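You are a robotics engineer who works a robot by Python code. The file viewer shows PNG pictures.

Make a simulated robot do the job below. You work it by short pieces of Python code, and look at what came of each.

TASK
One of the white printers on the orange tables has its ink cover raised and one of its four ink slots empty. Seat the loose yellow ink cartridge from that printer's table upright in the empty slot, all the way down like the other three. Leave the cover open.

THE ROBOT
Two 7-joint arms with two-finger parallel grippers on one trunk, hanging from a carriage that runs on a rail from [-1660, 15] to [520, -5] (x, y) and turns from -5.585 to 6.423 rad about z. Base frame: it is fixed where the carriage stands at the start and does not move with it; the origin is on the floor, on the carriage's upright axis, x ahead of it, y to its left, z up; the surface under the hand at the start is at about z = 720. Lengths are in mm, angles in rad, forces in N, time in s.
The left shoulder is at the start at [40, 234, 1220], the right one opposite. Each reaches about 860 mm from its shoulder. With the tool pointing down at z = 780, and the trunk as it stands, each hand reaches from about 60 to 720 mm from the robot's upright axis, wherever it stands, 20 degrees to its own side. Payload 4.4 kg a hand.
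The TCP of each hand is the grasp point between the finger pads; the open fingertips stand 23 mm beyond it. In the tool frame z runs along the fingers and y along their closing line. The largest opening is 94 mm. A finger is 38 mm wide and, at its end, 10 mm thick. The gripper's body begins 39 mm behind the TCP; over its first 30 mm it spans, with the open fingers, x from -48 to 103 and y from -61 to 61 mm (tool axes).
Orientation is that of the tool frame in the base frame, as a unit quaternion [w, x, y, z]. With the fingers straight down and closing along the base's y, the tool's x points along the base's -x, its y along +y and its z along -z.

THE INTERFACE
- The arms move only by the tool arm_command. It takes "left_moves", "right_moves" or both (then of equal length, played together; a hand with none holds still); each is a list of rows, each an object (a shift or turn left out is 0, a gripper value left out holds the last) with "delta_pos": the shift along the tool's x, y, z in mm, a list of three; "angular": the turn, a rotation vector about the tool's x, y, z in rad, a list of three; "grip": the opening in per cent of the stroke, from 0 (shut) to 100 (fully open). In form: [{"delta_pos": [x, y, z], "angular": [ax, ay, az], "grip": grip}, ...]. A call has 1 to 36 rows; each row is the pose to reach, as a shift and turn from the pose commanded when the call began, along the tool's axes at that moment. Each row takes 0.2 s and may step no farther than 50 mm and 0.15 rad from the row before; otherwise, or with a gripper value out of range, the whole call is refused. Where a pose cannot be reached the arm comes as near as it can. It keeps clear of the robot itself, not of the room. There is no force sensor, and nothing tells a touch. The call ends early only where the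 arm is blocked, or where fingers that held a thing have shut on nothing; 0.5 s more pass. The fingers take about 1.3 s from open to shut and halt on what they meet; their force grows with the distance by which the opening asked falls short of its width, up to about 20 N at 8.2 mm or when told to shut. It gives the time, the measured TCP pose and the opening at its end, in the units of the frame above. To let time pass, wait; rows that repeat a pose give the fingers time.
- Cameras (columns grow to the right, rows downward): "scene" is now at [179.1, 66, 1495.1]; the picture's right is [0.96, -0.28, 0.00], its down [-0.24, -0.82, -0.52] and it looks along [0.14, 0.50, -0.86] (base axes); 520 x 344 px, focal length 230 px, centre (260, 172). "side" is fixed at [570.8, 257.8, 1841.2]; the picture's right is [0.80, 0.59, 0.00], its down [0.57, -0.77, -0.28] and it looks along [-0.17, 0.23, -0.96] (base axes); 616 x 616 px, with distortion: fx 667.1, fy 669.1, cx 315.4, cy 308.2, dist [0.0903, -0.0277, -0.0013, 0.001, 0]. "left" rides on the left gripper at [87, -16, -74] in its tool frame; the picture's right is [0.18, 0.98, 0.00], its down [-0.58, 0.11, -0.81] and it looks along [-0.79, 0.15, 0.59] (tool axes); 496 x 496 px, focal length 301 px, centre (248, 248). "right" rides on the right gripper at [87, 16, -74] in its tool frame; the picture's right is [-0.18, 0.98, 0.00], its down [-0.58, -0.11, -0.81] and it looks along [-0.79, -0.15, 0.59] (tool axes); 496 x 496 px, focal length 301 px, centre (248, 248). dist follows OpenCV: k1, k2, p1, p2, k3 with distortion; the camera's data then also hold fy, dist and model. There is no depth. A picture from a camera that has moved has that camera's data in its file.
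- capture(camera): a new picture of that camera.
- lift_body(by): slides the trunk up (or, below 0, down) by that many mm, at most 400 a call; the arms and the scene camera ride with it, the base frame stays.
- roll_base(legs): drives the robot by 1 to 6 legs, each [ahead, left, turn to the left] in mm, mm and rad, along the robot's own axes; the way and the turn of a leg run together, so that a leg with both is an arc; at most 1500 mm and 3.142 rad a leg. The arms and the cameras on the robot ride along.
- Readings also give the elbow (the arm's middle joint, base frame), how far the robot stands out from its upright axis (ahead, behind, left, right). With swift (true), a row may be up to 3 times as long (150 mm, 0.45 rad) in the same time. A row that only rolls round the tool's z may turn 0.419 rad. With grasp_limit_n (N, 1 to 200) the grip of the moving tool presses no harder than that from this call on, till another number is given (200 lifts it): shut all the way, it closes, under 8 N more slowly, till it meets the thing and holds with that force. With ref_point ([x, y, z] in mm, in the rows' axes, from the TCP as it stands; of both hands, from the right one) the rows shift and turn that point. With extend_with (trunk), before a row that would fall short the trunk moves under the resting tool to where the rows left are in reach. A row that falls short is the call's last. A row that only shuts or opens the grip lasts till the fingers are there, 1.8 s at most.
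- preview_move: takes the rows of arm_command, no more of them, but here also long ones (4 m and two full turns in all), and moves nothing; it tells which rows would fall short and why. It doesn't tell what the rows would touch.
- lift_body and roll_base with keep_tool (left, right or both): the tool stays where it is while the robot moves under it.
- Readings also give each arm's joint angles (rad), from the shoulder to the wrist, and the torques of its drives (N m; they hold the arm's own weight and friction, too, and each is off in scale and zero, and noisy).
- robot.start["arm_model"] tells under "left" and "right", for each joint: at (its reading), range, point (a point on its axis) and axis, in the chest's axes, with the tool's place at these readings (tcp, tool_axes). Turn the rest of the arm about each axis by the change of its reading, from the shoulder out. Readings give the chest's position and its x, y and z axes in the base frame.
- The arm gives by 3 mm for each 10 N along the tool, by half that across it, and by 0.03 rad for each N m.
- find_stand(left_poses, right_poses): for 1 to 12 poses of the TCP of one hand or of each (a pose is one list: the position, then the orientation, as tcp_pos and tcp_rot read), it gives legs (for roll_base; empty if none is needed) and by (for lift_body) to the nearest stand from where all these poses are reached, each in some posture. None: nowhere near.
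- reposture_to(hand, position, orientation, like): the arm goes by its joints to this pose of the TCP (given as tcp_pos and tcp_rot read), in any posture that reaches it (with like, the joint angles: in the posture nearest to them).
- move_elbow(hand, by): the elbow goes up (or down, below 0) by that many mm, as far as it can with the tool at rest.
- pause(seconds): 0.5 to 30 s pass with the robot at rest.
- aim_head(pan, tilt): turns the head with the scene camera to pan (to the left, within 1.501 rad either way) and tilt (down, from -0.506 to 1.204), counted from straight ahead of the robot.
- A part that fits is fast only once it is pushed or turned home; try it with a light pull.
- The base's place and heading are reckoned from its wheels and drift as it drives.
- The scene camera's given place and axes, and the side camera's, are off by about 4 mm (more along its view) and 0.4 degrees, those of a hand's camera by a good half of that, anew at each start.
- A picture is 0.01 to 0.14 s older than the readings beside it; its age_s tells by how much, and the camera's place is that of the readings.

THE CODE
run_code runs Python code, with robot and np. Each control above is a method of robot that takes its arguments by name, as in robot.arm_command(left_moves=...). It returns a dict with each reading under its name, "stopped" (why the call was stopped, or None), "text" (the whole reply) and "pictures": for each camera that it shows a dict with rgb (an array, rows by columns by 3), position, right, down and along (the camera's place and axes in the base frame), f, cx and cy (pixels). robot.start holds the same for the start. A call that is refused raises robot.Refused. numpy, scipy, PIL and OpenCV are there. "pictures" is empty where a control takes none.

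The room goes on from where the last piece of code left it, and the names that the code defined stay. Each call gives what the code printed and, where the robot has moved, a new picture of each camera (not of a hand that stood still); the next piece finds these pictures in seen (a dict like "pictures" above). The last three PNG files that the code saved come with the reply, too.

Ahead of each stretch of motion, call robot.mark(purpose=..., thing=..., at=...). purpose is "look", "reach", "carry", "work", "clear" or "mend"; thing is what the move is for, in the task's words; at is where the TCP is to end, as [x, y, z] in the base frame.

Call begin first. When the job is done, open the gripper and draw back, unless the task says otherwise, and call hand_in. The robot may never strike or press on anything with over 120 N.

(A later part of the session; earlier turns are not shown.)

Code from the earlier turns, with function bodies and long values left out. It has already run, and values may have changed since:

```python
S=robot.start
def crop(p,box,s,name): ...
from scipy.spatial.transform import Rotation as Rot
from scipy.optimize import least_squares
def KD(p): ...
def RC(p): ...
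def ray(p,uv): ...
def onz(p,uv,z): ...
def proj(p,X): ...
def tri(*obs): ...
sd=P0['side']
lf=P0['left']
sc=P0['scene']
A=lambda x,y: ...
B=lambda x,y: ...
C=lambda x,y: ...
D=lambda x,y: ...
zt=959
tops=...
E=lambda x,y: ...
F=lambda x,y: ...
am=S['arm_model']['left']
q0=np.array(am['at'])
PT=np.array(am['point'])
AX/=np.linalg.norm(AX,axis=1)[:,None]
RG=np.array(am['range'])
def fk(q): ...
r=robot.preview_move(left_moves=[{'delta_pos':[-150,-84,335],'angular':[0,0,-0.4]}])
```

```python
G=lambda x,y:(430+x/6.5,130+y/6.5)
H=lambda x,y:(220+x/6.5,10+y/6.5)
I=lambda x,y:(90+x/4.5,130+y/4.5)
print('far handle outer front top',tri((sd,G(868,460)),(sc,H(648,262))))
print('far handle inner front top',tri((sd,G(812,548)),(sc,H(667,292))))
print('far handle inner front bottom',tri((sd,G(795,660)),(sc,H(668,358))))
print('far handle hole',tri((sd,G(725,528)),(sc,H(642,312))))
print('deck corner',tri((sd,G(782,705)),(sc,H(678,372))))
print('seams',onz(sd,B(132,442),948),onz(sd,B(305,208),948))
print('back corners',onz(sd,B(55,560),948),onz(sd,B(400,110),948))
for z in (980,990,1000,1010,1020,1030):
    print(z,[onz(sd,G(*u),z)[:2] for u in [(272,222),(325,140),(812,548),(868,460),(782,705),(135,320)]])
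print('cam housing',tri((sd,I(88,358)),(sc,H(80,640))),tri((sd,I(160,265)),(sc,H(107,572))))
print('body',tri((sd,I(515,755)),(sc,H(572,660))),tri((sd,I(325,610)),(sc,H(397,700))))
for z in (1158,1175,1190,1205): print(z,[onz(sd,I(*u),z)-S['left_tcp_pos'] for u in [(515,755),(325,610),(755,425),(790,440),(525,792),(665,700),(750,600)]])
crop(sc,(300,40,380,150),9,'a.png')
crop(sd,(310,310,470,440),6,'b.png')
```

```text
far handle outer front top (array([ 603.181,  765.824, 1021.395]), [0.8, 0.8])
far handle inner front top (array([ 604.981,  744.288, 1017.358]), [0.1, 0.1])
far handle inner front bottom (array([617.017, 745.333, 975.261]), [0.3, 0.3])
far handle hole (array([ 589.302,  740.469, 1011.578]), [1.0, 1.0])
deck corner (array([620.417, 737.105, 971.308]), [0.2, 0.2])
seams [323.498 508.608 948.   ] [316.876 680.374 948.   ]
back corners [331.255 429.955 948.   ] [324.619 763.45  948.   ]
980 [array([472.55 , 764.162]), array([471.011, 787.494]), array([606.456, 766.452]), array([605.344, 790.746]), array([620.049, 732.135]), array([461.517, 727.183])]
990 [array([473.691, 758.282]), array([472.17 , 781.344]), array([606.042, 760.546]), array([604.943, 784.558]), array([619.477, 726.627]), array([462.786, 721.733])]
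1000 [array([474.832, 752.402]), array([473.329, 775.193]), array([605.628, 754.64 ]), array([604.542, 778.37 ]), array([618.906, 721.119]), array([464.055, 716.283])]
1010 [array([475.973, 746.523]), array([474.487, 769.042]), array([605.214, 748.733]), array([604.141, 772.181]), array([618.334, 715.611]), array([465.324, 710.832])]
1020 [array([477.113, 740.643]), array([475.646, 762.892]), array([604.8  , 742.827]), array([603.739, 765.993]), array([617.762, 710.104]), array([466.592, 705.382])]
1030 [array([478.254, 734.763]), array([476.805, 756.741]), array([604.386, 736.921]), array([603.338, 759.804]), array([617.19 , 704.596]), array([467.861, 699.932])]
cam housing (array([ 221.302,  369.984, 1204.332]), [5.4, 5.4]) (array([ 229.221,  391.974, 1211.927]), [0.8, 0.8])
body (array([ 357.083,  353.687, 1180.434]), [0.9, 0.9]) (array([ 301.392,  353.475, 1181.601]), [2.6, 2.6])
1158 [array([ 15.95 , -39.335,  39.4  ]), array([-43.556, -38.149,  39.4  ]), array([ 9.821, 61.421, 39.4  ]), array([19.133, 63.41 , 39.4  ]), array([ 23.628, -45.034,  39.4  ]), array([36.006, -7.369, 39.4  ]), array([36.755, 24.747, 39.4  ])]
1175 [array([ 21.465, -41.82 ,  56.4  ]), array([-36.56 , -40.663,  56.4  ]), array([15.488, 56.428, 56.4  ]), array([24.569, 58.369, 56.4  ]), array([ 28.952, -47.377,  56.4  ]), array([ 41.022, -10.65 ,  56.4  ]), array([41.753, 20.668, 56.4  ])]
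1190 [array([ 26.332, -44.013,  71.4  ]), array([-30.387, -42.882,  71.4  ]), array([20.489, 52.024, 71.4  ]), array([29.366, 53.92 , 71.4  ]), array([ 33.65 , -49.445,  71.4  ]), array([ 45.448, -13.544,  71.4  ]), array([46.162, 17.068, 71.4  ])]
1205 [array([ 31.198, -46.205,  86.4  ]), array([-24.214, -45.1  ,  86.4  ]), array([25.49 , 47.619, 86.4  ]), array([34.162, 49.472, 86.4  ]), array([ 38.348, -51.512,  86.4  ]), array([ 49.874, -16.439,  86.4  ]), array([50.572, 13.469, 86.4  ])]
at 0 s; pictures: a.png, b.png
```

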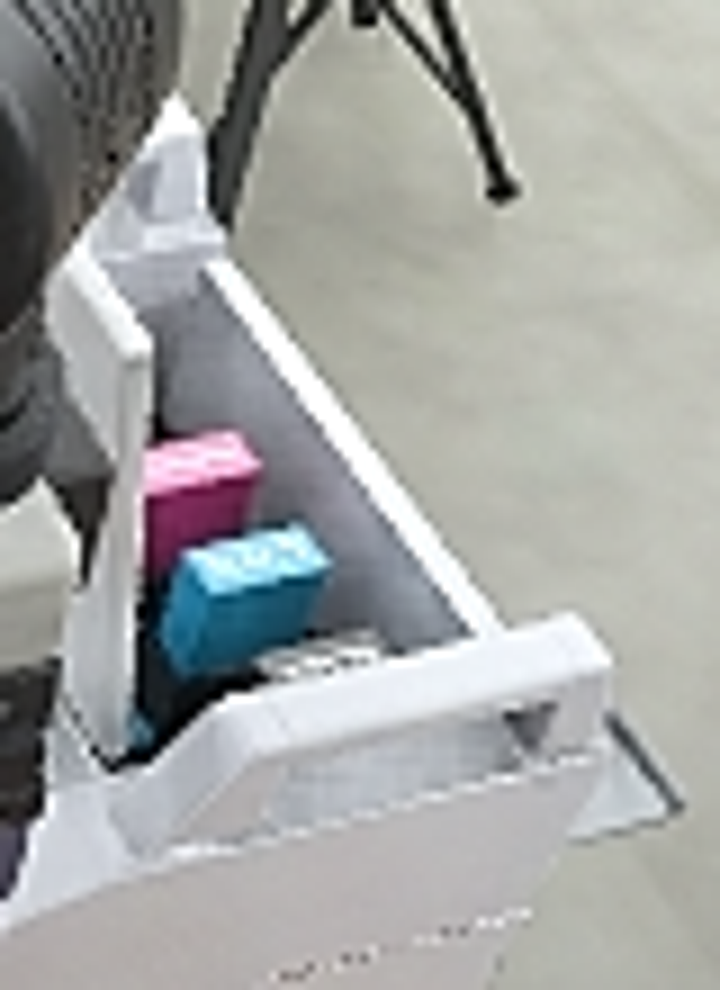

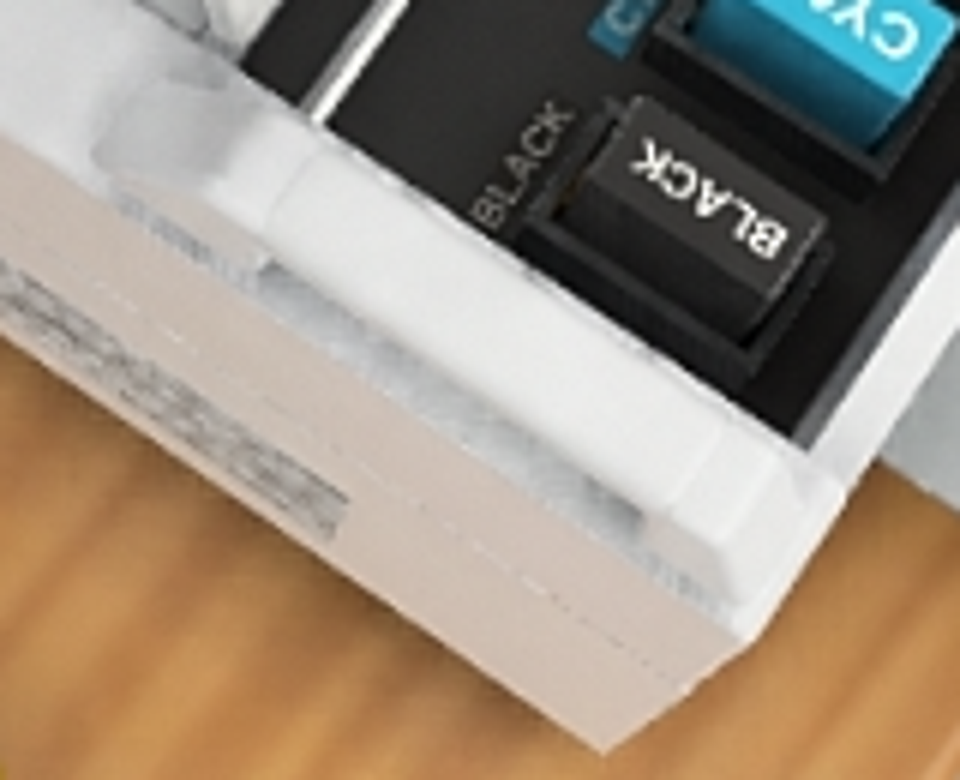

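```python
Rdown=np.diag([-1.,1,-1])
def Ryaw(deg): return Rot.from_euler('z',deg,degrees=True).as_matrix()@Rdown
def jac(q):
    p,R,_=fk(q);J=np.zeros((6,7))
    for i in range(7):
        d=q.copy();d[i]+=1e-5;p2,R2,_=fk(d)
        J[:3,i]=(p2-p)/1e-5/1000;J[3:,i]=Rot.from_matrix(R2@R.T).as_rotvec()/1e-5
    return J
def ik(q,p,R):
    q=q.copy()
    for _ in range(6):
        pp,RR,_=fk(q);e=np.r_[(p-pp)/1000,Rot.from_matrix(R@RR.T).as_rotvec()]
        if np.linalg.norm(e)<3e-4:break
        J=jac(q);q=np.clip(q+J.T@np.linalg.solve(J@J.T+1e-4*np.eye(6),e),RG[:,0],RG[:,1])
    return q,np.linalg.norm(e)
boxes={'body':([320,430,720],[630,770,975]),'hn':([470,432,970],[620,460,1030]),'hf':([470,742,970],[620,770,1030]),
'cov1':([425,475,1090],[448,724,1152]),'cov2':([440,475,975],[466,724,1090]),'lap':([300,-50,720],[460,238,970])}
def clear(pts):
    best=(1e9,'')
    for a,b,r0,r1 in [(pts[1],pts[3],60,60),(pts[3],pts[5],55,40)]:
        for s in np.linspace(0,1,12):
            x=a+(b-a)*s
            for k,(lo,hi) in boxes.items():
                d=np.linalg.norm(np.maximum(0,np.maximum(lo-x,x-hi)))-(r0+(r1-r0)*s)
                if d<best[0]:best=(round(d),k)
    return best
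WP=[([495,320,1020],112.8),([485,313,783],112.8),([500,330,1100],110),([550,480,1130],95),([564,686,1100],91.3),([564,686,960],91.3)]
def sim(bx,lz,verbose=False):
    ch=np.array([bx,0,1220.6+lz]);q=q0.copy();p=fk(q)[0]+ch;y=0;out=[]
    for P_,Y_ in WP:
        P_=np.array(P_,float);w=(1e9,'');em=0
        for s in np.linspace(0,1,13)[1:]:
            q,e=ik(q,p+(P_-p)*s-ch,Ryaw(y+(Y_-y)*s));em=max(em,e)
            c=clear(fk(q)[2]+ch)
            if c<w:w=c
        p,y=P_,Y_;out.append((w,round(em,3)))
        if verbose:print(q,fk(q)[2][3]+ch,w)
    return out
def prev(bx,lz):
    p0=np.array(S['left_tcp_pos'])+[bx,0,lz]
    rows=[{'delta_pos':(Rdown.T@(np.array(P_)-p0)).tolist(),'angular':[0,0,-float(np.radians(Y_))]} for P_,Y_ in WP]
    return robot.preview_move(left_moves=rows)['text']
for bx in (160,240,320,400):
    for lz in (100,200,300):
        print(bx,lz,[(a[0],a[1],float(b)) for a,b in sim(bx,lz)]);print('   ',prev(bx,lz)[:200])
def quat(R): x=Rot.from_matrix(R).as_quat();return [float(x[3]),float(x[0]),float(x[1]),float(x[2])]
print(robot.find_stand(left_poses=[list(map(float,P_))+quat(Ryaw(Y_)) for P_,Y_ in WP])['text'])
```

```text
160 100 [(78, 'cov1', 0.196), (82, 'cov1', 0.922), (75, 'cov1', 0.848), (102, 'cov1', 0.0), (89, 'cov1', 0.0), (31, 'cov1', 0.081)]
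    left hand would fall short: row 1, 2, 3 (row 1: joint 1, 7 at its end (1 is at the shoulder); short by 14.0 mm and 0.122 rad; another posture of the arm reaches the last pose; with extend_with the rob
160 200 [(132, 'cov1', 0.496), (182, 'cov1', 1.135), (152, 'cov1', 1.073), (121, 'cov1', 0.052), (115, 'cov1', 0.0), (113, 'cov1', 0.41)]
    left hand would fall short: row 1, 2, 3, 6 (row 1: joint 1, 7 at its end (1 is at the shoulder); short by 51.0 mm and 0.314 rad; another posture of the arm reaches the last pose; with extend_with the 
160 300 [(193, 'cov1', 0.795), (289, 'cov1', 1.31), (249, 'cov1', 1.248), (127, 'cov1', 0.397), (131, 'cov1', 0.274), (12, 'cov1', 2.38)]
    left hand would fall short: row 1, 2, 3, 4, 5, 6 (row 1: joint 1, 7 at its end (1 is at the shoulder); short by 127.0 mm and 0.611 rad; another posture of the arm reaches the last pose; with extend_wi
240 100 [(68, 'cov1', 0.269), (73, 'cov1', 1.072), (61, 'cov1', 1.001), (83, 'cov1', 0.083), (67, 'cov1', 0.0), (-5, 'cov1', 0.0)]
    left hand would fall short: row 1, 2, 3, 4 (row 1: joint 4 at its end (1 is at the shoulder); short by 93.0 mm and 0.785 rad; another posture of the arm reaches the last pose; with extend_with the rob
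240 200 [(132, 'cov1', 0.653), (188, 'cov1', 1.269), (149, 'cov1', 1.199), (112, 'cov1', 0.123), (102, 'cov1', 0.0), (68, 'cov1', 0.301)]
    left hand would fall short: row 1, 2, 3 (row 1: joint 1, 7 at its end (1 is at the shoulder); short by 61.0 mm and 0.367 rad; another posture of the arm reaches the last pose; with extend_with the rob
240 300 [(199, 'cov1', 0.944), (299, 'cov1', 1.429), (258, 'cov1', 1.334), (122, 'cov1', 0.53), (122, 'cov1', 0.1), (63, 'cov1', 0.728)]
    left hand would fall short: row 1, 2, 3, 4, 5, 6 (row 1: joint 1, 7 at its end (1 is at the shoulder); short by 135.0 mm and 0.628 rad; another posture of the arm reaches the last pose; with extend_wi
320 100 [(-30, 'cov1', 0.236), (-1, 'body', 0.191), (-28, 'cov1', 0.341), (-11, 'cov1', 0.307), (23, 'cov1', 0.0), (-47, 'cov1', 0.0)]
    left hand would fall short: row 1, 2, 3, 4 (row 1: joint 4 at its end (1 is at the shoulder); short by 182.0 mm and 1.361 rad; another posture of the arm reaches the last pose; with extend_with the ro
320 200 [(36, 'cov1', 0.071), (39, 'body', 0.0), (41, 'cov1', 0.163), (45, 'cov1', 0.141), (78, 'cov1', 0.0), (-21, 'cov1', 0.0)]
    left hand would fall short: row 1, 2, 3, 4 (row 1: joint 4 at its end (1 is at the shoulder); short by 232.0 mm and 1.326 rad; another posture of the arm reaches the last pose; with extend_with the ro
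320 300 [(76, 'cov1', 0.0), (39, 'lap', 0.0), (41, 'lap', 0.0), (101, 'cov1', 0.0), (109, 'cov1', 0.0), (5, 'cov1', 0.0)]
    every row is in reach
400 100 [(-50, 'cov1', 0.393), (38, 'lap', 0.332), (-20, 'cov1', 0.545), (-20, 'cov1', 0.497), (23, 'cov1', 0.0), (-47, 'cov1', 0.0)]
    left hand would fall short: row 1, 2, 3, 4 (row 1: joint 4 at its end (1 is at the shoulder); short by 248.0 mm and 1.518 rad; another posture of the arm reaches the last pose; with extend_with the ro
400 200 [(26, 'cov1', 0.194), (36, 'lap', 0.008), (40, 'lap', 0.304), (45, 'cov1', 0.281), (74, 'cov1', 0.0), (-24, 'cov1', 0.0)]
    left hand would fall short: row 1, 2, 3, 4 (row 1: joint 4 at its end (1 is at the shoulder); short by 302.0 mm and 1.536 rad; another posture of the arm reaches the last pose; with extend_with the ro
400 300 [(104, 'cov1', 0.083), (34, 'lap', 0.0), (39, 'lap', 0.0), (105, 'cov1', 0.0), (103, 'cov1', 0.0), (5, 'cov1', 0.0)]
    left hand would fall short: row 1, 2 (row 1: joint 4 at its end (1 is at the shoulder); short by 359.0 mm and 1.501 rad; another posture of the arm reaches the last pose; with extend_with the robot lo
legs: [[158.5, -1.4, 0.0]]
by: 0.0
at 0 s; pictures: scene, side
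```

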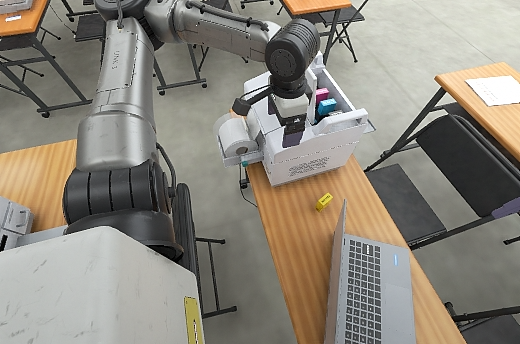

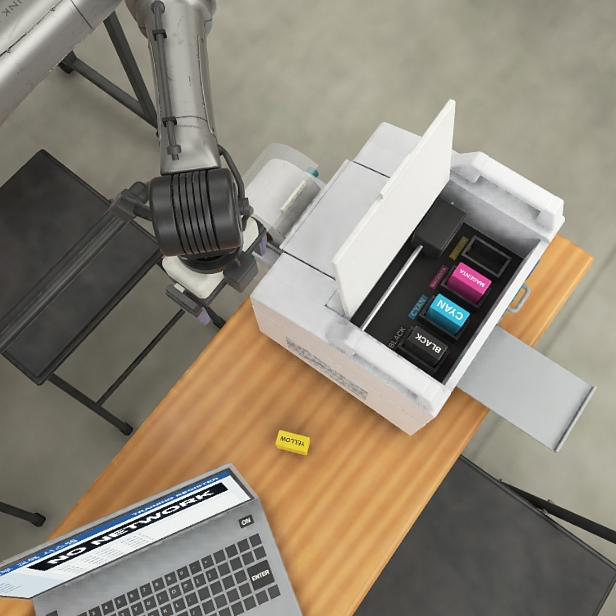

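```python
sim(320,300,True)
def ik_elbow(P_,R,ch,sw,qi):
    sh=PT[1];w=np.array(P_)-ch-R[:,2]*162;n=(w-sh)/np.linalg.norm(w-sh)
    up=np.array([0,0,1.])-n*n[2];up/=np.linalg.norm(up);out=np.cross(up,n)
    want=np.cos(sw)*up+np.sin(sw)*out
    def f(q):
        p,RR,pts=fk(q);e=pts[3]-sh;e=e-n*(e@n);e/=np.linalg.norm(e)
        return np.r_[(p+ch-P_)/300,Rot.from_matrix(R@RR.T).as_rotvec(),(e-want)*.3]
    r=least_squares(f,qi,bounds=(RG[:,0],RG[:,1]));return r.x,r.cost
for bx,lz in [(250,200),(300,250),(380,280),(480,280)]:
    ch=np.array([bx,0,1220.6+lz]);print('stand',bx,lz)
    for i in (0,1,5):
        for sw in (0,30,60,90):
            q,c=ik_elbow(np.array(WP[i][0],float),Ryaw(WP[i][1]),ch,np.radians(sw),np.array([.5,1.1,.3,1.6,1.7,-1,1.5]))
            print(' ',i,sw,q,round(c,4),(fk(q)[2][3]+ch).round(),clear(fk(q)[2]+ch))
```

```text
[-0.618  0.691 -0.194  2.205  0.415 -1.403  2.498] [ 215.594  468.507 1264.629] (76, 'cov1')
[-0.342  0.418 -0.4    1.308  0.301 -0.843  2.294] [ 270.595  375.251 1183.929] (39, 'lap')
[-0.66   0.813 -0.076  2.42   0.554 -1.546  2.538] [ 225.769  504.739 1296.816] (41, 'lap')
[-0.87   1.08   0.365  2.167  0.981 -1.316  2.035] [ 251.563  569.972 1390.926] (101, 'cov1')
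[-0.776  1.18   0.387  1.485  1.307 -1.136  1.346] [ 288.462  585.145 1406.394] (109, 'cov1')
[-0.258  0.977 -0.079  1.061  1.184 -0.999  1.143] [ 336.081  543.377 1308.134] (5, 'cov1')
stand 250 200
  0 0 [ 1.666  1.181 -2.566  2.224  1.139 -0.835  3.002] 0.0594 [ 450.  574. 1410.] (88, 'cov1')
  0 30 [ 1.233  1.327 -2.075  2.281  0.999 -1.013  3.002] 0.0282 [ 395.  591. 1368.] (65, 'cov1')
  0 60 [ 0.377  1.318 -1.166  2.332  0.863 -1.219  3.002] 0.0069 [ 346.  590. 1312.] (46, 'cov1')
  0 90 [-0.044  1.193 -0.701  2.365  0.765 -1.39   2.973] 0.0 [ 307.  575. 1263.] (32, 'cov1')
  1 0 [ 1.026  0.611 -2.566  1.406  1.339 -0.29   3.002] 0.0431 [ 547.  435. 1234.] (10, 'hn')
  1 30 [ 0.593  0.885 -1.793  1.568  0.808 -0.717  3.002] 0.0199 [ 430.  505. 1201.] (-50, 'cov1')
  1 60 [ 0.337  0.908 -1.465  1.632  0.627 -0.839  3.002] 0.0033 [ 377.  511. 1181.] (-29, 'cov1')
  1 90 [ 0.022  0.846 -1.03   1.659  0.514 -0.965  2.846] 0.0 [ 312.  497. 1153.] (19, 'cov1')
  5 0 [ 1.419  1.233 -2.566  1.125  2.246 -0.605  1.139] 0.0114 [ 424.  582. 1374.] (51, 'cov1')
  5 30 [ 1.484  1.317 -2.566  1.229  2.098 -0.581  1.227] 0.0001 [ 398.  593. 1385.] (39, 'cov1')
  5 60 [ 0.261  1.386 -0.964  1.239  1.621 -0.855  1.357] 0.0 [ 331.  598. 1334.] (11, 'cov1')
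  5 90 [-0.2    1.135 -0.077  1.24   1.234 -1.174  1.303] 0.0 [ 289.  573. 1257.] (-21, 'cov1')
stand 300 250
  0 0 [ 0.807  1.321 -1.81   2.231  0.846 -0.967  3.002] 0.0617 [ 423.  590. 1381.] (73, 'cov1')
  0 30 [ 0.273  1.308 -1.25   2.27   0.74  -1.088  3.002] 0.0265 [ 383.  588. 1352.] (59, 'cov1')
  0 60 [-0.081  1.237 -0.882  2.304  0.641 -1.196  3.002] 0.005 [ 348.  580. 1324.] (53, 'cov1')
  0 90 [-0.385  1.077 -0.519  2.324  0.567 -1.337  2.889] 0.0 [ 293.  557. 1283.] (45, 'cov1')
  1 0 [ 0.657  0.72  -2.106  1.318  0.987 -0.456  3.002] 0.0422 [ 510.  461. 1224.] (2, 'hn')
  1 30 [ 0.358  0.827 -1.63   1.444  0.666 -0.668  3.002] 0.0169 [ 435.  489. 1211.] (-34, 'cov1')
  1 60 [ 0.148  0.832 -1.356  1.503  0.495 -0.758  3.002] 0.0021 [ 387.  491. 1200.] (-28, 'cov1')
  1 90 [-0.144  0.741 -0.907  1.523  0.404 -0.864  2.773] 0.0 [ 317.  469. 1178.] (28, 'cov1')
  5 0 [ 1.244  1.236 -2.566  1.134  2.424 -0.434  0.985] 0.0047 [ 463.  582. 1401.] (59, 'hf')
  5 30 [ 1.058  1.352 -2.213  1.204  2.072 -0.488  1.182] 0.0 [ 423.  594. 1402.] (46, 'cov1')
  5 60 [-0.123  1.3   -0.612  1.204  1.549 -0.793  1.306] 0.0 [ 351.  590. 1351.] (20, 'cov1')
  5 90 [-0.326  1.036  0.024  1.204  1.175 -1.1    1.227] 0.0 [ 309.  557. 1280.] (-9, 'cov1')
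stand 380 280
  0 0 [-0.288  1.261 -0.884  2.282  0.513 -1.056  3.002] 0.0436 [ 400.  584. 1364.] (65, 'cov1')
  0 30 [-0.461  1.2   -0.714  2.303  0.437 -1.109  3.002] 0.0134 [ 372.  576. 1352.] (62, 'cov1')
  0 60 [-0.586  1.124 -0.596  2.322  0.353 -1.161  3.002] 0.0003 [ 343.  565. 1338.] (63, 'cov1')
  0 90 [-0.83   0.769 -0.172  2.325  0.355 -1.312  2.594] 0.0 [ 239.  491. 1294.] (73, 'cov1')
  1 0 [ 0.158  0.793 -1.526  1.365  0.549 -0.598  3.002] 0.0298 [ 466.  479. 1219.] (-12, 'cov1')
  1 30 [-0.027  0.793 -1.28   1.425  0.384 -0.668  3.002] 0.0078 [ 421.  480. 1216.] (-25, 'cov1')
  1 60 [-0.182  0.757 -1.084  1.456  0.243 -0.71   3.002] 0.0 [ 382.  472. 1212.] (-10, 'cov1')
  1 90 [-0.467  0.529 -0.499  1.457  0.253 -0.802  2.482] 0.0 [ 296.  411. 1193.] (39, 'lap')
  5 0 [ 1.093  1.303 -2.566  1.211  2.68  -0.267  0.696] 0.001 [ 510.  591. 1424.] (63, 'hf')
  5 30 [ 0.19   1.409 -1.357  1.24   1.927 -0.43   1.168] 0.0 [ 444.  599. 1413.] (53, 'cov1')
  5 60 [-0.561  1.193 -0.183  1.24   1.454 -0.749  1.237] 0.0 [ 370.  580. 1363.] (28, 'cov1')
  5 90 [-0.544  0.911  0.244  1.24   1.112 -1.058  1.121] 0.0 [ 330.  535. 1294.] (-1, 'cov1')
stand 480 280
  0 0 [-1.016  1.053 -0.418  2.347  0.104 -1.042  3.002] 0.0019 [ 368.  554. 1373.] (75, 'cov1')
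  0 30 [-1.152  0.778 -0.163  2.349  0.152 -1.081  2.679] 0.0 [ 286.  494. 1362.] (87, 'cov1')
  0 60 [-1.152  0.317  0.119  2.346  0.255 -1.201  2.117] 0.0001 [ 209.  355. 1328.] (116, 'cov1')
  0 90 [-1.056 -0.11   0.376  2.35   0.281 -1.321  1.614] 0.0 [ 209.  205. 1291.] (125, 'cov1')
  1 0 [-0.464  0.715 -0.893  1.468  0.049 -0.64   3.002] 0.0003 [ 404.  461. 1225.] (-6, 'cov1')
  1 30 [-0.677  0.49  -0.426  1.469  0.124 -0.664  2.505] 0.0 [ 332.  399. 1221.] (39, 'lap')
  1 60 [-0.747  0.172  0.01   1.47   0.2   -0.726  1.928] 0.0 [ 292.  299. 1209.] (33, 'lap')
  1 90 [-0.678 -0.146  0.421  1.47   0.213 -0.805  1.401] 0.0 [ 309.  193. 1193.] (14, 'lap')
  5 0 [ 0.725  1.459 -2.261  1.328  2.862 -0.163  0.37 ] 0.0001 [ 549.  604. 1438.] (65, 'cov2')
  5 30 [-0.937  1.328 -0.222  1.326  1.783 -0.404  1.106] 0.0 [ 460.  596. 1419.] (57, 'cov1')
  5 60 [-0.94   1.029  0.213  1.326  1.378 -0.744  1.112] 0.0 [ 387.  559. 1365.] (33, 'cov1')
  5 90 [-0.772  0.749  0.513  1.326  1.071 -1.065  0.966] 0.0 [ 356.  501. 1293.] (5, 'cov1')
at 0 s; pictures: none, as the robot has not moved
```

```python
boxes={'body':([320,430,720],[630,770,985]),'roll':([190,500,800],[320,690,960]),'hn':([470,432,970],[620,460,1030]),'hf':([470,742,970],[620,770,1030]),
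'cov1':([427,475,1120],[442,724,1152]),'cov2':([432,475,1050],[455,724,1120]),'cov3':([445,475,975],[467,724,1050]),'lap':([430,190,720],[460,238,970]),'lap2':([380,100,720],[440,190,970]),'lap3':([300,-50,720],[400,100,970])}
def clear(pts):
    best=(1e9,'')
    for a,b,r0,r1 in [(pts[1],pts[3],55,55),(pts[3],pts[4],50,45),(pts[4],pts[5],45,35)]:
        for s in np.linspace(0,1,12):
            x=a+(b-a)*s
            for k,(lo,hi) in boxes.items():
                d=np.linalg.norm(np.maximum(0,np.maximum(lo-x,x-hi)))-(r0+(r1-r0)*s)
                if d<best[0]:best=(round(d),k)
    return best
WP0=[([490,318,1010],112.8),([485,313,783],112.8),([495,325,1060],110),([550,450,1130],95),([564,686,1100],91.3),([564,686,960],91.3)]
for bx in (200,260,320,380):
    for lz in (240,290,330):
        WP=[([333+bx,397,1118.6],0)]+WP0
        print(bx,lz,[(a[0],a[1],float(b)) for a,b in sim(bx,lz)]);print('   ',prev(bx,lz)[:160])
WP=[([333+320,397,1118.6],0)]+WP0
sim(320,290,True);
```

```text
200 240 [(141, 'cov1', 0.0), (134, 'cov1', 0.747), (238, 'cov1', 1.267), (210, 'cov1', 1.211), (124, 'cov1', 0.419), (128, 'cov1', 0.0), (5, 'cov1', 0.892)]
    left hand would fall short: row 2, 3, 4, 5, 7 (row 2: joint 1 at its end (1 is at the shoulder); short by 85.0 mm and 1.169 rad; another posture of the arm reac
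200 290 [(161, 'cov1', 0.077), (165, 'cov1', 0.883), (292, 'cov1', 1.348), (265, 'cov1', 1.287), (133, 'cov1', 0.594), (133, 'cov1', 0.156), (98, 'cov1', 1.439)]
    left hand would fall short: row 2, 3, 4, 5, 6, 7 (row 2: joint 1 at its end (1 is at the shoulder); short by 139.0 mm and 1.92 rad; another posture of the arm r
200 330 [(194, 'cov1', 0.183), (204, 'cov1', 0.98), (335, 'cov1', 1.408), (309, 'cov1', 1.339), (171, 'cov1', 0.72), (170, 'cov1', 0.417), (-11, 'cov1', 1.394)]
    left hand would fall short: row 1, 2, 3, 4, 5, 6, 7 (row 1: joint 1 at its end (1 is at the shoulder); short by 38.0 mm and 0.0 rad; another posture of the arm 
260 240 [(176, 'cov1', 0.0), (160, 'cov1', 0.87), (247, 'cov1', 1.38), (213, 'cov1', 1.299), (121, 'cov1', 0.515), (111, 'cov1', 0.0), (-3, 'cov1', 0.0)]
    left hand would fall short: row 2, 3, 4, 5 (row 2: joint 1 at its end (1 is at the shoulder); short by 103.0 mm and 1.187 rad; another posture of the arm reache
260 290 [(196, 'cov1', 0.077), (199, 'cov1', 1.002), (304, 'cov1', 1.449), (272, 'cov1', 1.36), (129, 'cov1', 0.701), (129, 'cov1', 0.0), (4, 'cov1', 1.146)]
    left hand would fall short: row 2, 3, 4, 5, 7 (row 2: joint 1 at its end (1 is at the shoulder); short by 166.0 mm and 1.92 rad; another posture of the arm reac
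260 330 [(225, 'cov1', 0.183), (237, 'cov1', 1.095), (347, 'cov1', 1.519), (317, 'cov1', 1.428), (152, 'cov1', 0.828), (141, 'cov1', 0.31), (67, 'cov2', 1.55)]
    left hand would fall short: row 1, 2, 3, 4, 5, 6, 7 (row 1: joint 1 at its end (1 is at the shoulder); short by 38.0 mm and 0.0 rad; another posture of the arm 
320 240 [(218, 'cov1', 0.0), (184, 'cov1', 0.875), (251, 'cov1', 1.488), (209, 'cov1', 1.458), (106, 'cov1', 0.556), (111, 'cov1', 0.001), (16, 'cov1', 0.0)]
    left hand would fall short: row 2, 3, 4, 5 (row 2: joint 1 at its end (1 is at the shoulder); short by 129.0 mm and 1.187 rad; another posture of the arm reache
320 290 [(238, 'cov1', 0.077), (228, 'cov1', 1.028), (311, 'cov1', 1.52), (276, 'cov1', 1.487), (126, 'cov1', 0.78), (133, 'cov1', 0.103), (63, 'cov1', 2.718)]
    left hand would fall short: row 2, 3, 4, 5, 6, 7 (row 2: joint 1 at its end (1 is at the shoulder); short by 206.0 mm and 1.92 rad; another posture of the arm r
320 330 [(265, 'cov1', 0.183), (264, 'cov1', 1.132), (361, 'cov1', 1.633), (313, 'cov1', 1.575), (140, 'cov1', 0.921), (135, 'cov1', 0.205), (69, 'cov2', 0.949)]
    left hand would fall short: row 1, 2, 3, 4, 5 (row 1: joint 1 at its end (1 is at the shoulder); short by 38.0 mm and 0.0 rad; another posture of the arm reache
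380 240 [(235, 'hn', 0.0), (201, 'hn', 0.879), (243, 'cov1', 1.333), (198, 'cov1', 1.799), (92, 'cov1', 0.537), (102, 'cov1', 0.002), (3, 'cov1', 0.0)]
    left hand would fall short: row 2, 3, 4, 5 (row 2: joint 1 at its end (1 is at the shoulder); short by 161.0 mm and 1.204 rad; another posture of the arm reache
380 290 [(258, 'hn', 0.077), (245, 'hn', 1.06), (296, 'cov1', 1.743), (235, 'cov1', 1.87), (120, 'cov1', 0.802), (129, 'cov1', 0.0), (68, 'cov1', 1.56)]
    left hand would fall short: row 2, 3, 4, 5, 7 (row 2: joint 1 at its end (1 is at the shoulder); short by 254.0 mm and 1.92 rad; another posture of the arm reac
380 330 [(295, 'hn', 0.183), (286, 'hn', 1.251), (298, 'cov1', 1.693), (286, 'cov1', 1.629), (129, 'cov1', 0.901), (131, 'cov1', 0.078), (80, 'cov1', 1.049)]
    left hand would fall short: row 1, 2, 3, 4, 5, 6, 7 (row 1: joint 1 at its end (1 is at the shoulder); short by 38.0 mm and 0.0 rad; another posture of the arm 
[-1.152  2.09   0.272  2.098  1.116 -0.648  1.155] [ 548.7    555.284 1561.668] (238, 'cov1')
[-1.152  2.067  0.564  2.513  0.435 -1.456  3.002] [ 546.969  555.763 1564.924] (228, 'cov1')
[-1.152  2.268  0.765  2.513  0.579 -1.994  3.002] [ 604.09   507.439 1594.586] (311, 'cov1')
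[-1.152  1.969  0.499  2.513  0.491 -1.287  3.002] [ 516.295  573.798 1550.146] (276, 'cov1')
[-0.733  1.882 -0.334  2.25   0.887 -0.618  2.773] [ 452.093  594.002 1568.783] (126, 'cov1')
[-1.152  2.233 -0.565  1.512  0.852  0.396  2.926] [ 569.08   539.912 1574.839] (133, 'cov1')
[-0.541 -0.401 -0.565  2.513 -2.862 -0.235  3.002] [ 208.603   72.737 1207.082] (63, 'cov1')
at 0 s; pictures: scene, side
```

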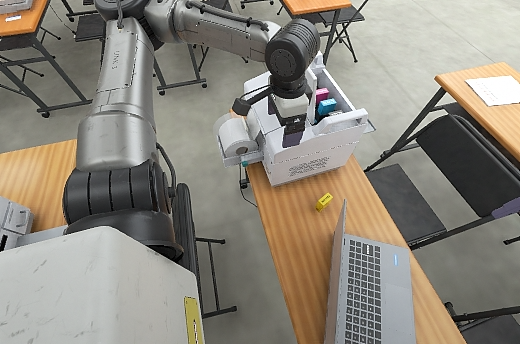

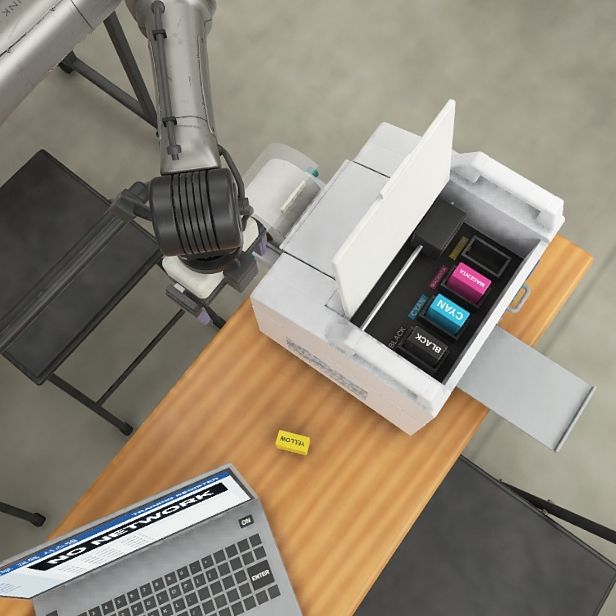

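```python
def sim2(q,ch,wps,y,verbose=False):
    p=fk(q)[0]+ch;out=[]
    for P_,Y_ in wps:
        P_=np.array(P_,float);w=(1e9,'');em=0
        for s in np.linspace(0,1,13)[1:]:
            q,e=ik(q,p+(P_-p)*s-ch,Ryaw(y+(Y_-y)*s));em=max(em,e)
            c=clear(fk(q)[2]+ch)
            if c<w:w=c
        p,y=P_,Y_;out.append((*w,round(float(em),3)))
        if verbose:print('    ',q,(fk(q)[2][3]+ch).round(),w,round(float(em),3))
    return out,q
for bx in (280,340,400):
    for lz in (280,320):
        ch=np.array([bx,0,1220.6+lz])
        for sw in (90,105):
            q,c=ik_elbow(np.array([490,318,1020.]),Ryaw(112.8),ch,np.radians(sw),np.array([-.5,.8,-.3,2,.5,-1.3,2.5]))
            o,qe=sim2(q,ch,WP0[1:],112.8)
            print(bx,lz,sw,q,qe);print('    ',o)
```

```text
280 280 90 [-0.244  1.063 -0.676  2.217  0.563 -1.277  2.902] [-0.005  1.163 -0.597  1.048  1.461 -0.864  1.237]
     [(20, 'cov1', 0.0), (17, 'cov1', 0.0), (78, 'cov1', 0.0), (129, 'cov1', 0.0), (20, 'cov1', 0.0)]
280 280 105 [-0.437  0.873 -0.372  2.217  0.524 -1.405  2.686] [-0.116  1.059 -0.279  1.048  1.271 -0.993  1.204]
     [(42, 'body', 0.0), (42, 'cov1', 0.0), (66, 'cov1', 0.0), (121, 'cov1', 0.0), (5, 'cov1', 0.0)]
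280 320 90 [-0.211  1.011 -0.745  2.097  0.524 -1.204  2.879] [ 0.091  1.051 -0.653  0.862  1.462 -0.842  1.127]
     [(27, 'cov1', 0.0), (24, 'cov1', 0.0), (86, 'cov1', 0.0), (128, 'cov1', 0.0), (25, 'cov1', 0.0)]
280 320 105 [-0.406  0.835 -0.435  2.097  0.484 -1.32   2.659] [ 0.003  0.965 -0.347  0.862  1.256 -0.952  1.097]
     [(44, 'lap', 0.0), (45, 'lap', 0.0), (78, 'cov1', 0.0), (124, 'cov1', 0.0), (13, 'cov1', 0.0)]
340 280 90 [-0.628  0.934 -0.366  2.296  0.425 -1.302  2.77 ] [-0.396  1.114 -0.16   1.178  1.338 -0.89   1.227]
     [(39, 'cov1', 0.0), (34, 'cov1', 0.0), (77, 'cov1', 0.004), (119, 'cov1', 0.002), (17, 'cov1', 0.0)]
340 280 105 [-0.714  0.719 -0.165  2.296  0.4   -1.403  2.535] [-0.41   1.05  -0.041  1.178  1.253 -0.961  1.202]
     [(44, 'lap', 0.0), (45, 'lap', 0.0), (75, 'cov1', 0.0), (114, 'cov1', 0.0), (9, 'cov1', 0.0)]
340 320 90 [-0.572  0.895 -0.445  2.171  0.392 -1.224  2.751] [ 0.192  0.291  1.25   1.128 -2.862  1.372  3.002]
     [(44, 'cov1', 0.0), (40, 'cov1', 0.0), (86, 'cov1', 0.0), (133, 'cov1', 0.151), (5, 'cov1', 1.908)]
340 320 105 [-0.673  0.691 -0.224  2.171  0.367 -1.315  2.514] [-0.265  0.985 -0.162  1.014  1.252 -0.913  1.115]
     [(44, 'lap', 0.0), (45, 'lap', 0.0), (85, 'cov1', 0.0), (123, 'cov1', 0.0), (17, 'cov1', 0.0)]
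400 280 90 [-0.935  0.606 -0.057  2.342  0.306 -1.319  2.429] [-0.641  0.972  0.197  1.265  1.206 -0.962  1.148]
     [(44, 'lap', 0.0), (45, 'lap', 0.0), (89, 'cov1', 0.011), (111, 'cov1', 0.006), (10, 'cov1', 0.0)]
400 280 105 [-0.933  0.381  0.076  2.342  0.291 -1.393  2.182] [-0.606  0.89   0.297  1.265  1.11  -1.051  1.102]
     [(41, 'lap', 0.0), (43, 'lap', 0.0), (88, 'cov1', 0.0), (103, 'cov1', 0.0), (1, 'cov1', 0.0)]
400 320 90 [-0.881  0.585 -0.114  2.214  0.281 -1.238  2.414] [-0.499  0.96   0.02   1.112  1.245 -0.878  1.087]
     [(44, 'lap', 0.0), (45, 'lap', 0.0), (97, 'cov1', 0.002), (121, 'cov1', 0.011), (22, 'cov1', 0.0)]
400 320 105 [-0.891  0.367  0.035  2.214  0.265 -1.305  2.166] [-0.483  0.864  0.179  1.112  1.114 -0.98   1.035]
     [(40, 'lap', 0.0), (43, 'lap', 0.0), (97, 'cov1', 0.0), (112, 'cov1', 0.0), (12, 'cov1', 0.0)]
at 0 s; pictures: none, as the robot has not moved
```

```python
def show(r):
    for k in ['stopped','t','left_tcp_pos','left_tcp_rot','left_gripper_width','left_joint angles','left_joint torques','left_elbow','robot x, y, heading','chest position']: print(k,r.get(k))
robot.mark(purpose='reach',thing='yellow ink cartridge',at=[485,313,783])
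r=robot.lift_body(by=320);print(r['stopped'])
if not r['stopped']:
    r=robot.roll_base(legs=[[340,0,0]]);print(r['text'])
ch=np.array(r['chest position'])
qpre,c=ik_elbow(np.array([490,318,1020.]),Ryaw(112.8),ch,np.radians(103),np.array([-.5,.8,-.3,2,.5,-1.3,2.5]))
qa=np.array(r['left_joint angles']);print(qpre,c)
for s in np.linspace(0,1,9):
    p,R,pts=fk(qa+(qpre-qa)*s);print((p+ch).round(),R[:,2],clear(pts+ch))
```

```text
None
t: 7.1
left_tcp_pos: [674.0, 393.9, 1438.3]
left_tcp_rot: [0.0, 0.0, 1.0, -0.001]
left_gripper_width: 93.7
left_joint angles: [-0.175, 1.698, 0.316, 2.32, 1.758, -1.587, 0.782]
left_joint torques: [7.4, 15.05, 8.45, -0.67, -0.05, 0.0, -0.1]
left_elbow: [422.6, 599.7, 1589.0]
right_tcp_pos: [883.0, 24.2, 1539.4]
right_tcp_rot: [0.0, 0.001, 1.0, 0.0]
right_gripper_width: 94.1
right_joint angles: [1.702, 0.131, -1.29, 1.335, -1.508, 1.89, -1.908]
right_joint torques: [23.77, 1.93, 9.07, 2.11, 0.35, -0.26, 0.14]
right_elbow: [750.9, -254.8, 1594.9]
trunk travel left (down, up): [-675.0, 95.0]
robot x, y, heading: [342.1, -7.2, -0.001]
stands out: [592.0, 94.0, 681.0, 329.0]
chest position: [341.5, -2.3, 1538.0]
chest axes: [[1.0, -0.0013, -0.0002], [0.0013, 1.0, 0.0001], [0.0002, -0.0001, 1.0]]
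head pan, tilt: [1.288, 1.026]
[-0.681  0.709 -0.225  2.179  0.374 -1.309  2.526] 1.701219695321874e-19
[ 673.  395. 1438.] [-0. -0. -1.] (362, 'cov1')
[ 678.  409. 1380.] [ 0.015 -0.02  -1.   ] (333, 'cov1')
[ 674.  417. 1319.] [ 0.023 -0.029 -0.999] (286, 'cov1')
[ 661.  419. 1258.] [ 0.026 -0.031 -0.999] (236, 'cov1')
[ 638.  414. 1198.] [ 0.023 -0.028 -0.999] (183, 'cov1')
[ 608.  401. 1143.] [ 0.018 -0.022 -1.   ] (134, 'cov1')
[ 572.  381. 1094.] [ 0.011 -0.014 -1.   ] (89, 'cov1')
[ 532.  353. 1052.] [ 0.004 -0.006 -1.   ] (64, 'cov1')
[ 490.  318. 1020.] [ 0.  0. -1.] (78, 'cov1')
at 7 s; pictures: scene, right, left, side
```

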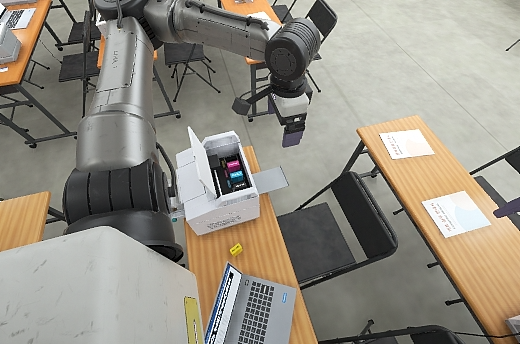

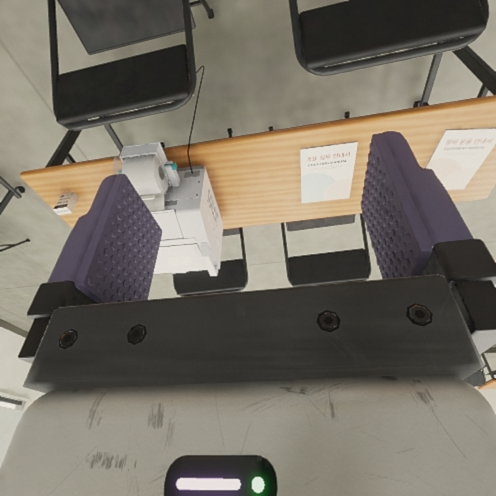

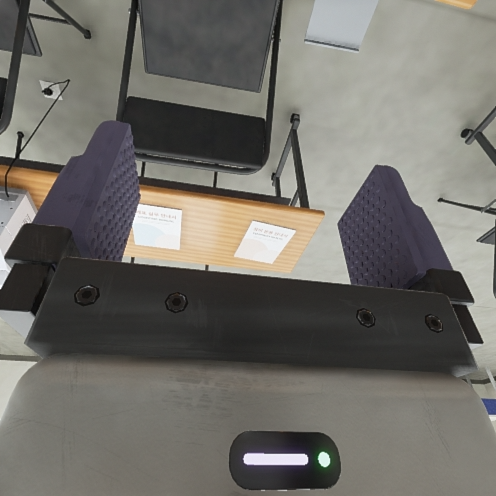

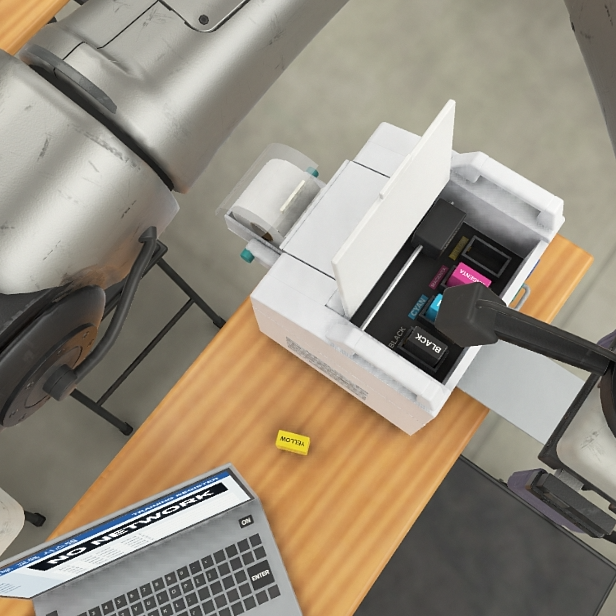

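```python
P1=dict(seen)
robot.mark(purpose='reach',thing='yellow ink cartridge',at=[485,313,783])
r=robot.reposture_to(hand='left',position=[487,314,1020],orientation=quat(Ryaw(112.8)),like=[float(x) for x in qpre]);show(r)
ch=np.array(r['chest position'])
sim2(np.array(r['left_joint angles']),ch,[([485,313,900],112.8),([485,313,840],112.8),([485,313,783],112.8)],112.8,True);
```

```text
stopped None
t 10.0
left_tcp_pos [487.0, 314.2, 1020.7]
left_tcp_rot [0.001, 0.834, -0.552, 0.0]
left_gripper_width 93.7
left_joint angles [-0.702, 0.661, -0.194, 2.185, 0.354, -1.323, 2.487]
left_joint torques [-2.02, 6.14, 2.74, 6.81, 0.05, 0.15, -0.16]
left_elbow [213.5, 458.1, 1288.7]
robot x, y, heading [344.7, -6.0, -0.005]
chest position [341.1, -2.9, 1537.3]
     [-0.558  0.538 -0.31   1.77   0.292 -1.07   2.388] [ 234.  415. 1245.] (79, 'cov1') 0.0
     [-0.465  0.47  -0.354  1.521  0.284 -0.927  2.335] [ 255.  391. 1221.] (50, 'lap') 0.0
     [-0.356  0.398 -0.394  1.239  0.294 -0.771  2.273] [ 286.  366. 1199.] (44, 'lap') 0.0
at 10 s; pictures: scene, left, side
```

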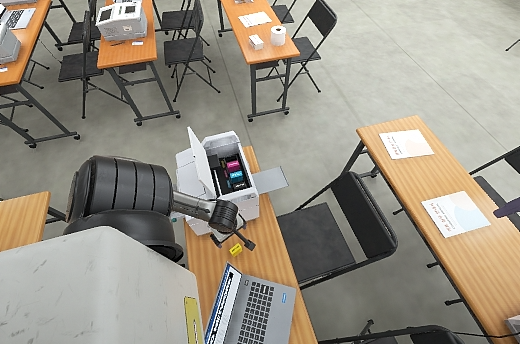

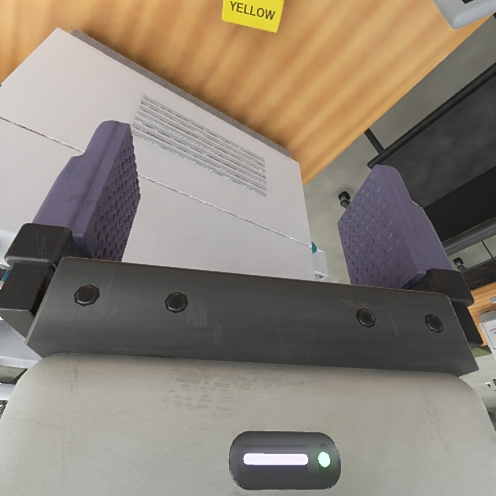

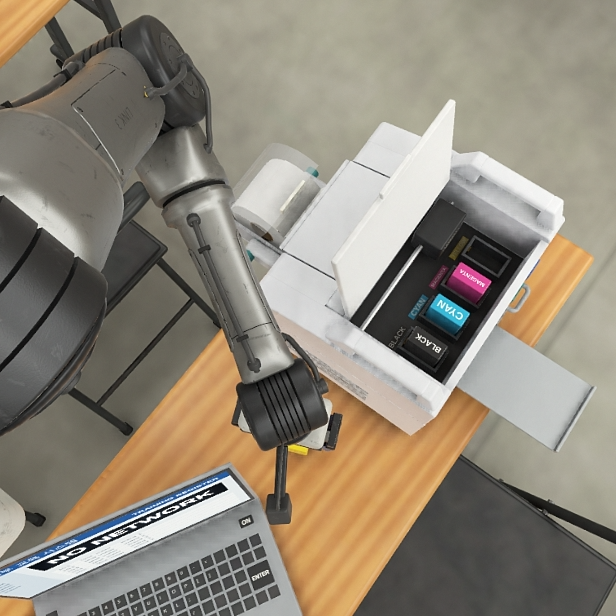

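```python
P2=dict(seen)
print(onz(P2['left'],(221.5,20),780),onz(P2['left'],(277,32.5),780))
cmd_p=np.array([487,314,1020.]);cmd_R=Ryaw(112.8);cmd_g=100
def Rq(q): return Rot.from_quat([q[1],q[2],q[3],q[0]]).as_matrix()
def rows_for(poses):
    rows=[]
    for p,R,g in poses:
        row={'delta_pos':(cmd_R.T@(p-cmd_p)).tolist(),'angular':Rot.from_matrix(cmd_R.T@R).as_rotvec().tolist()}
        if g is not None: row['grip']=float(g)
        rows.append(row)
    return rows
def run(poses,**kw):
    global cmd_p,cmd_R,cmd_g,r
    r=robot.arm_command(left_moves=rows_for(poses),**kw)
    cmd_p,cmd_R=poses[-1][0].copy(),poses[-1][1].copy()
    if poses[-1][2] is not None: cmd_g=poses[-1][2]
    show(r);print('err',np.array(r['left_tcp_pos'])-cmd_p,Rot.from_matrix(Rq(r['left_tcp_rot'])@cmd_R.T).as_rotvec())
    if r['stopped']: print(r['text'])
    return r
def line(p,R=None,g=None,n=6,ease=True):
    p=np.array(p,float);R=cmd_R if R is None else R
    rv=Rot.from_matrix(cmd_R.T@R).as_rotvec();out=[]
    for u in np.linspace(0,1,n+1)[1:]:
        s=(0.5*u+0.5*(3*u*u-2*u**3)) if ease else u
        out.append((cmd_p+(p-cmd_p)*s,cmd_R@Rot.from_rotvec(rv*s).as_matrix(),g))
    return out
robot.mark(purpose='reach',thing='yellow ink cartridge',at=[485,313,780])
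run(line([485,313,830],g=80,n=8));
```

```text
[502.844 330.302 780.   ] [456.976 311.056 780.   ]
stopped None
t 12.1
left_tcp_pos [486.0, 312.5, 829.8]
left_tcp_rot [0.001, 0.833, -0.553, 0.0]
left_gripper_width 74.8
left_joint angles [-0.449, 0.457, -0.36, 1.473, 0.286, -0.899, 2.323]
left_joint torques [-1.87, 6.45, 2.4, 5.58, -0.01, 0.08, -0.05]
left_elbow [262.9, 387.8, 1217.7]
robot x, y, heading [344.7, -6.0, -0.005]
chest position [341.0, -2.9, 1537.1]
err [ 1.  -0.5 -0.2] [-0.002  0.001  0.001]
at 12 s; pictures: scene, left, side
```

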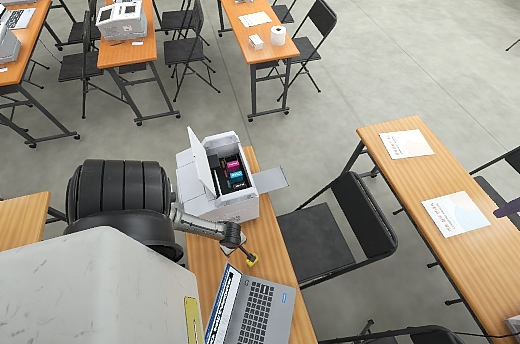

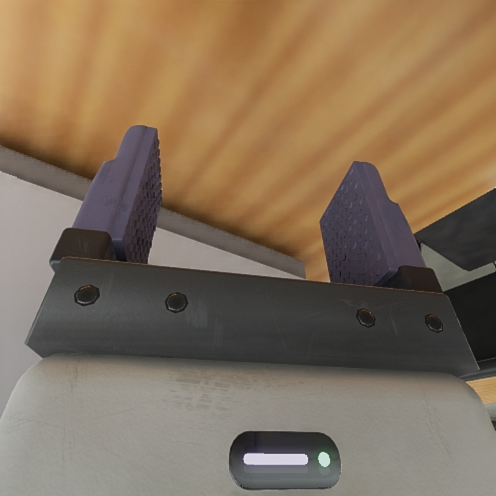

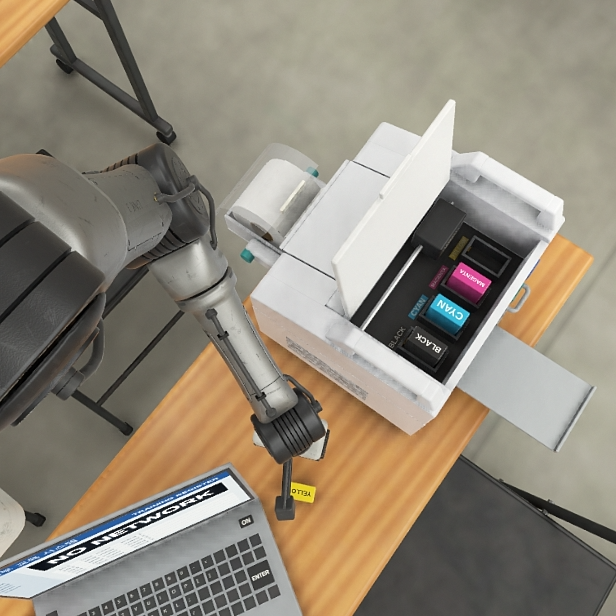

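```python
P3=dict(seen)
s2=robot.capture(camera='side')['pictures']['side']
c2=robot.capture(camera='scene')['pictures']['scene']
crop(P3['side'],(265,460,335,530),12,'a.png')
crop(s2,(265,460,335,530),12,'b.png')
crop(c2,(210,215,290,295),11,'c.png')
```

```text
at 12 s; pictures: a.png, b.png, c.png
```

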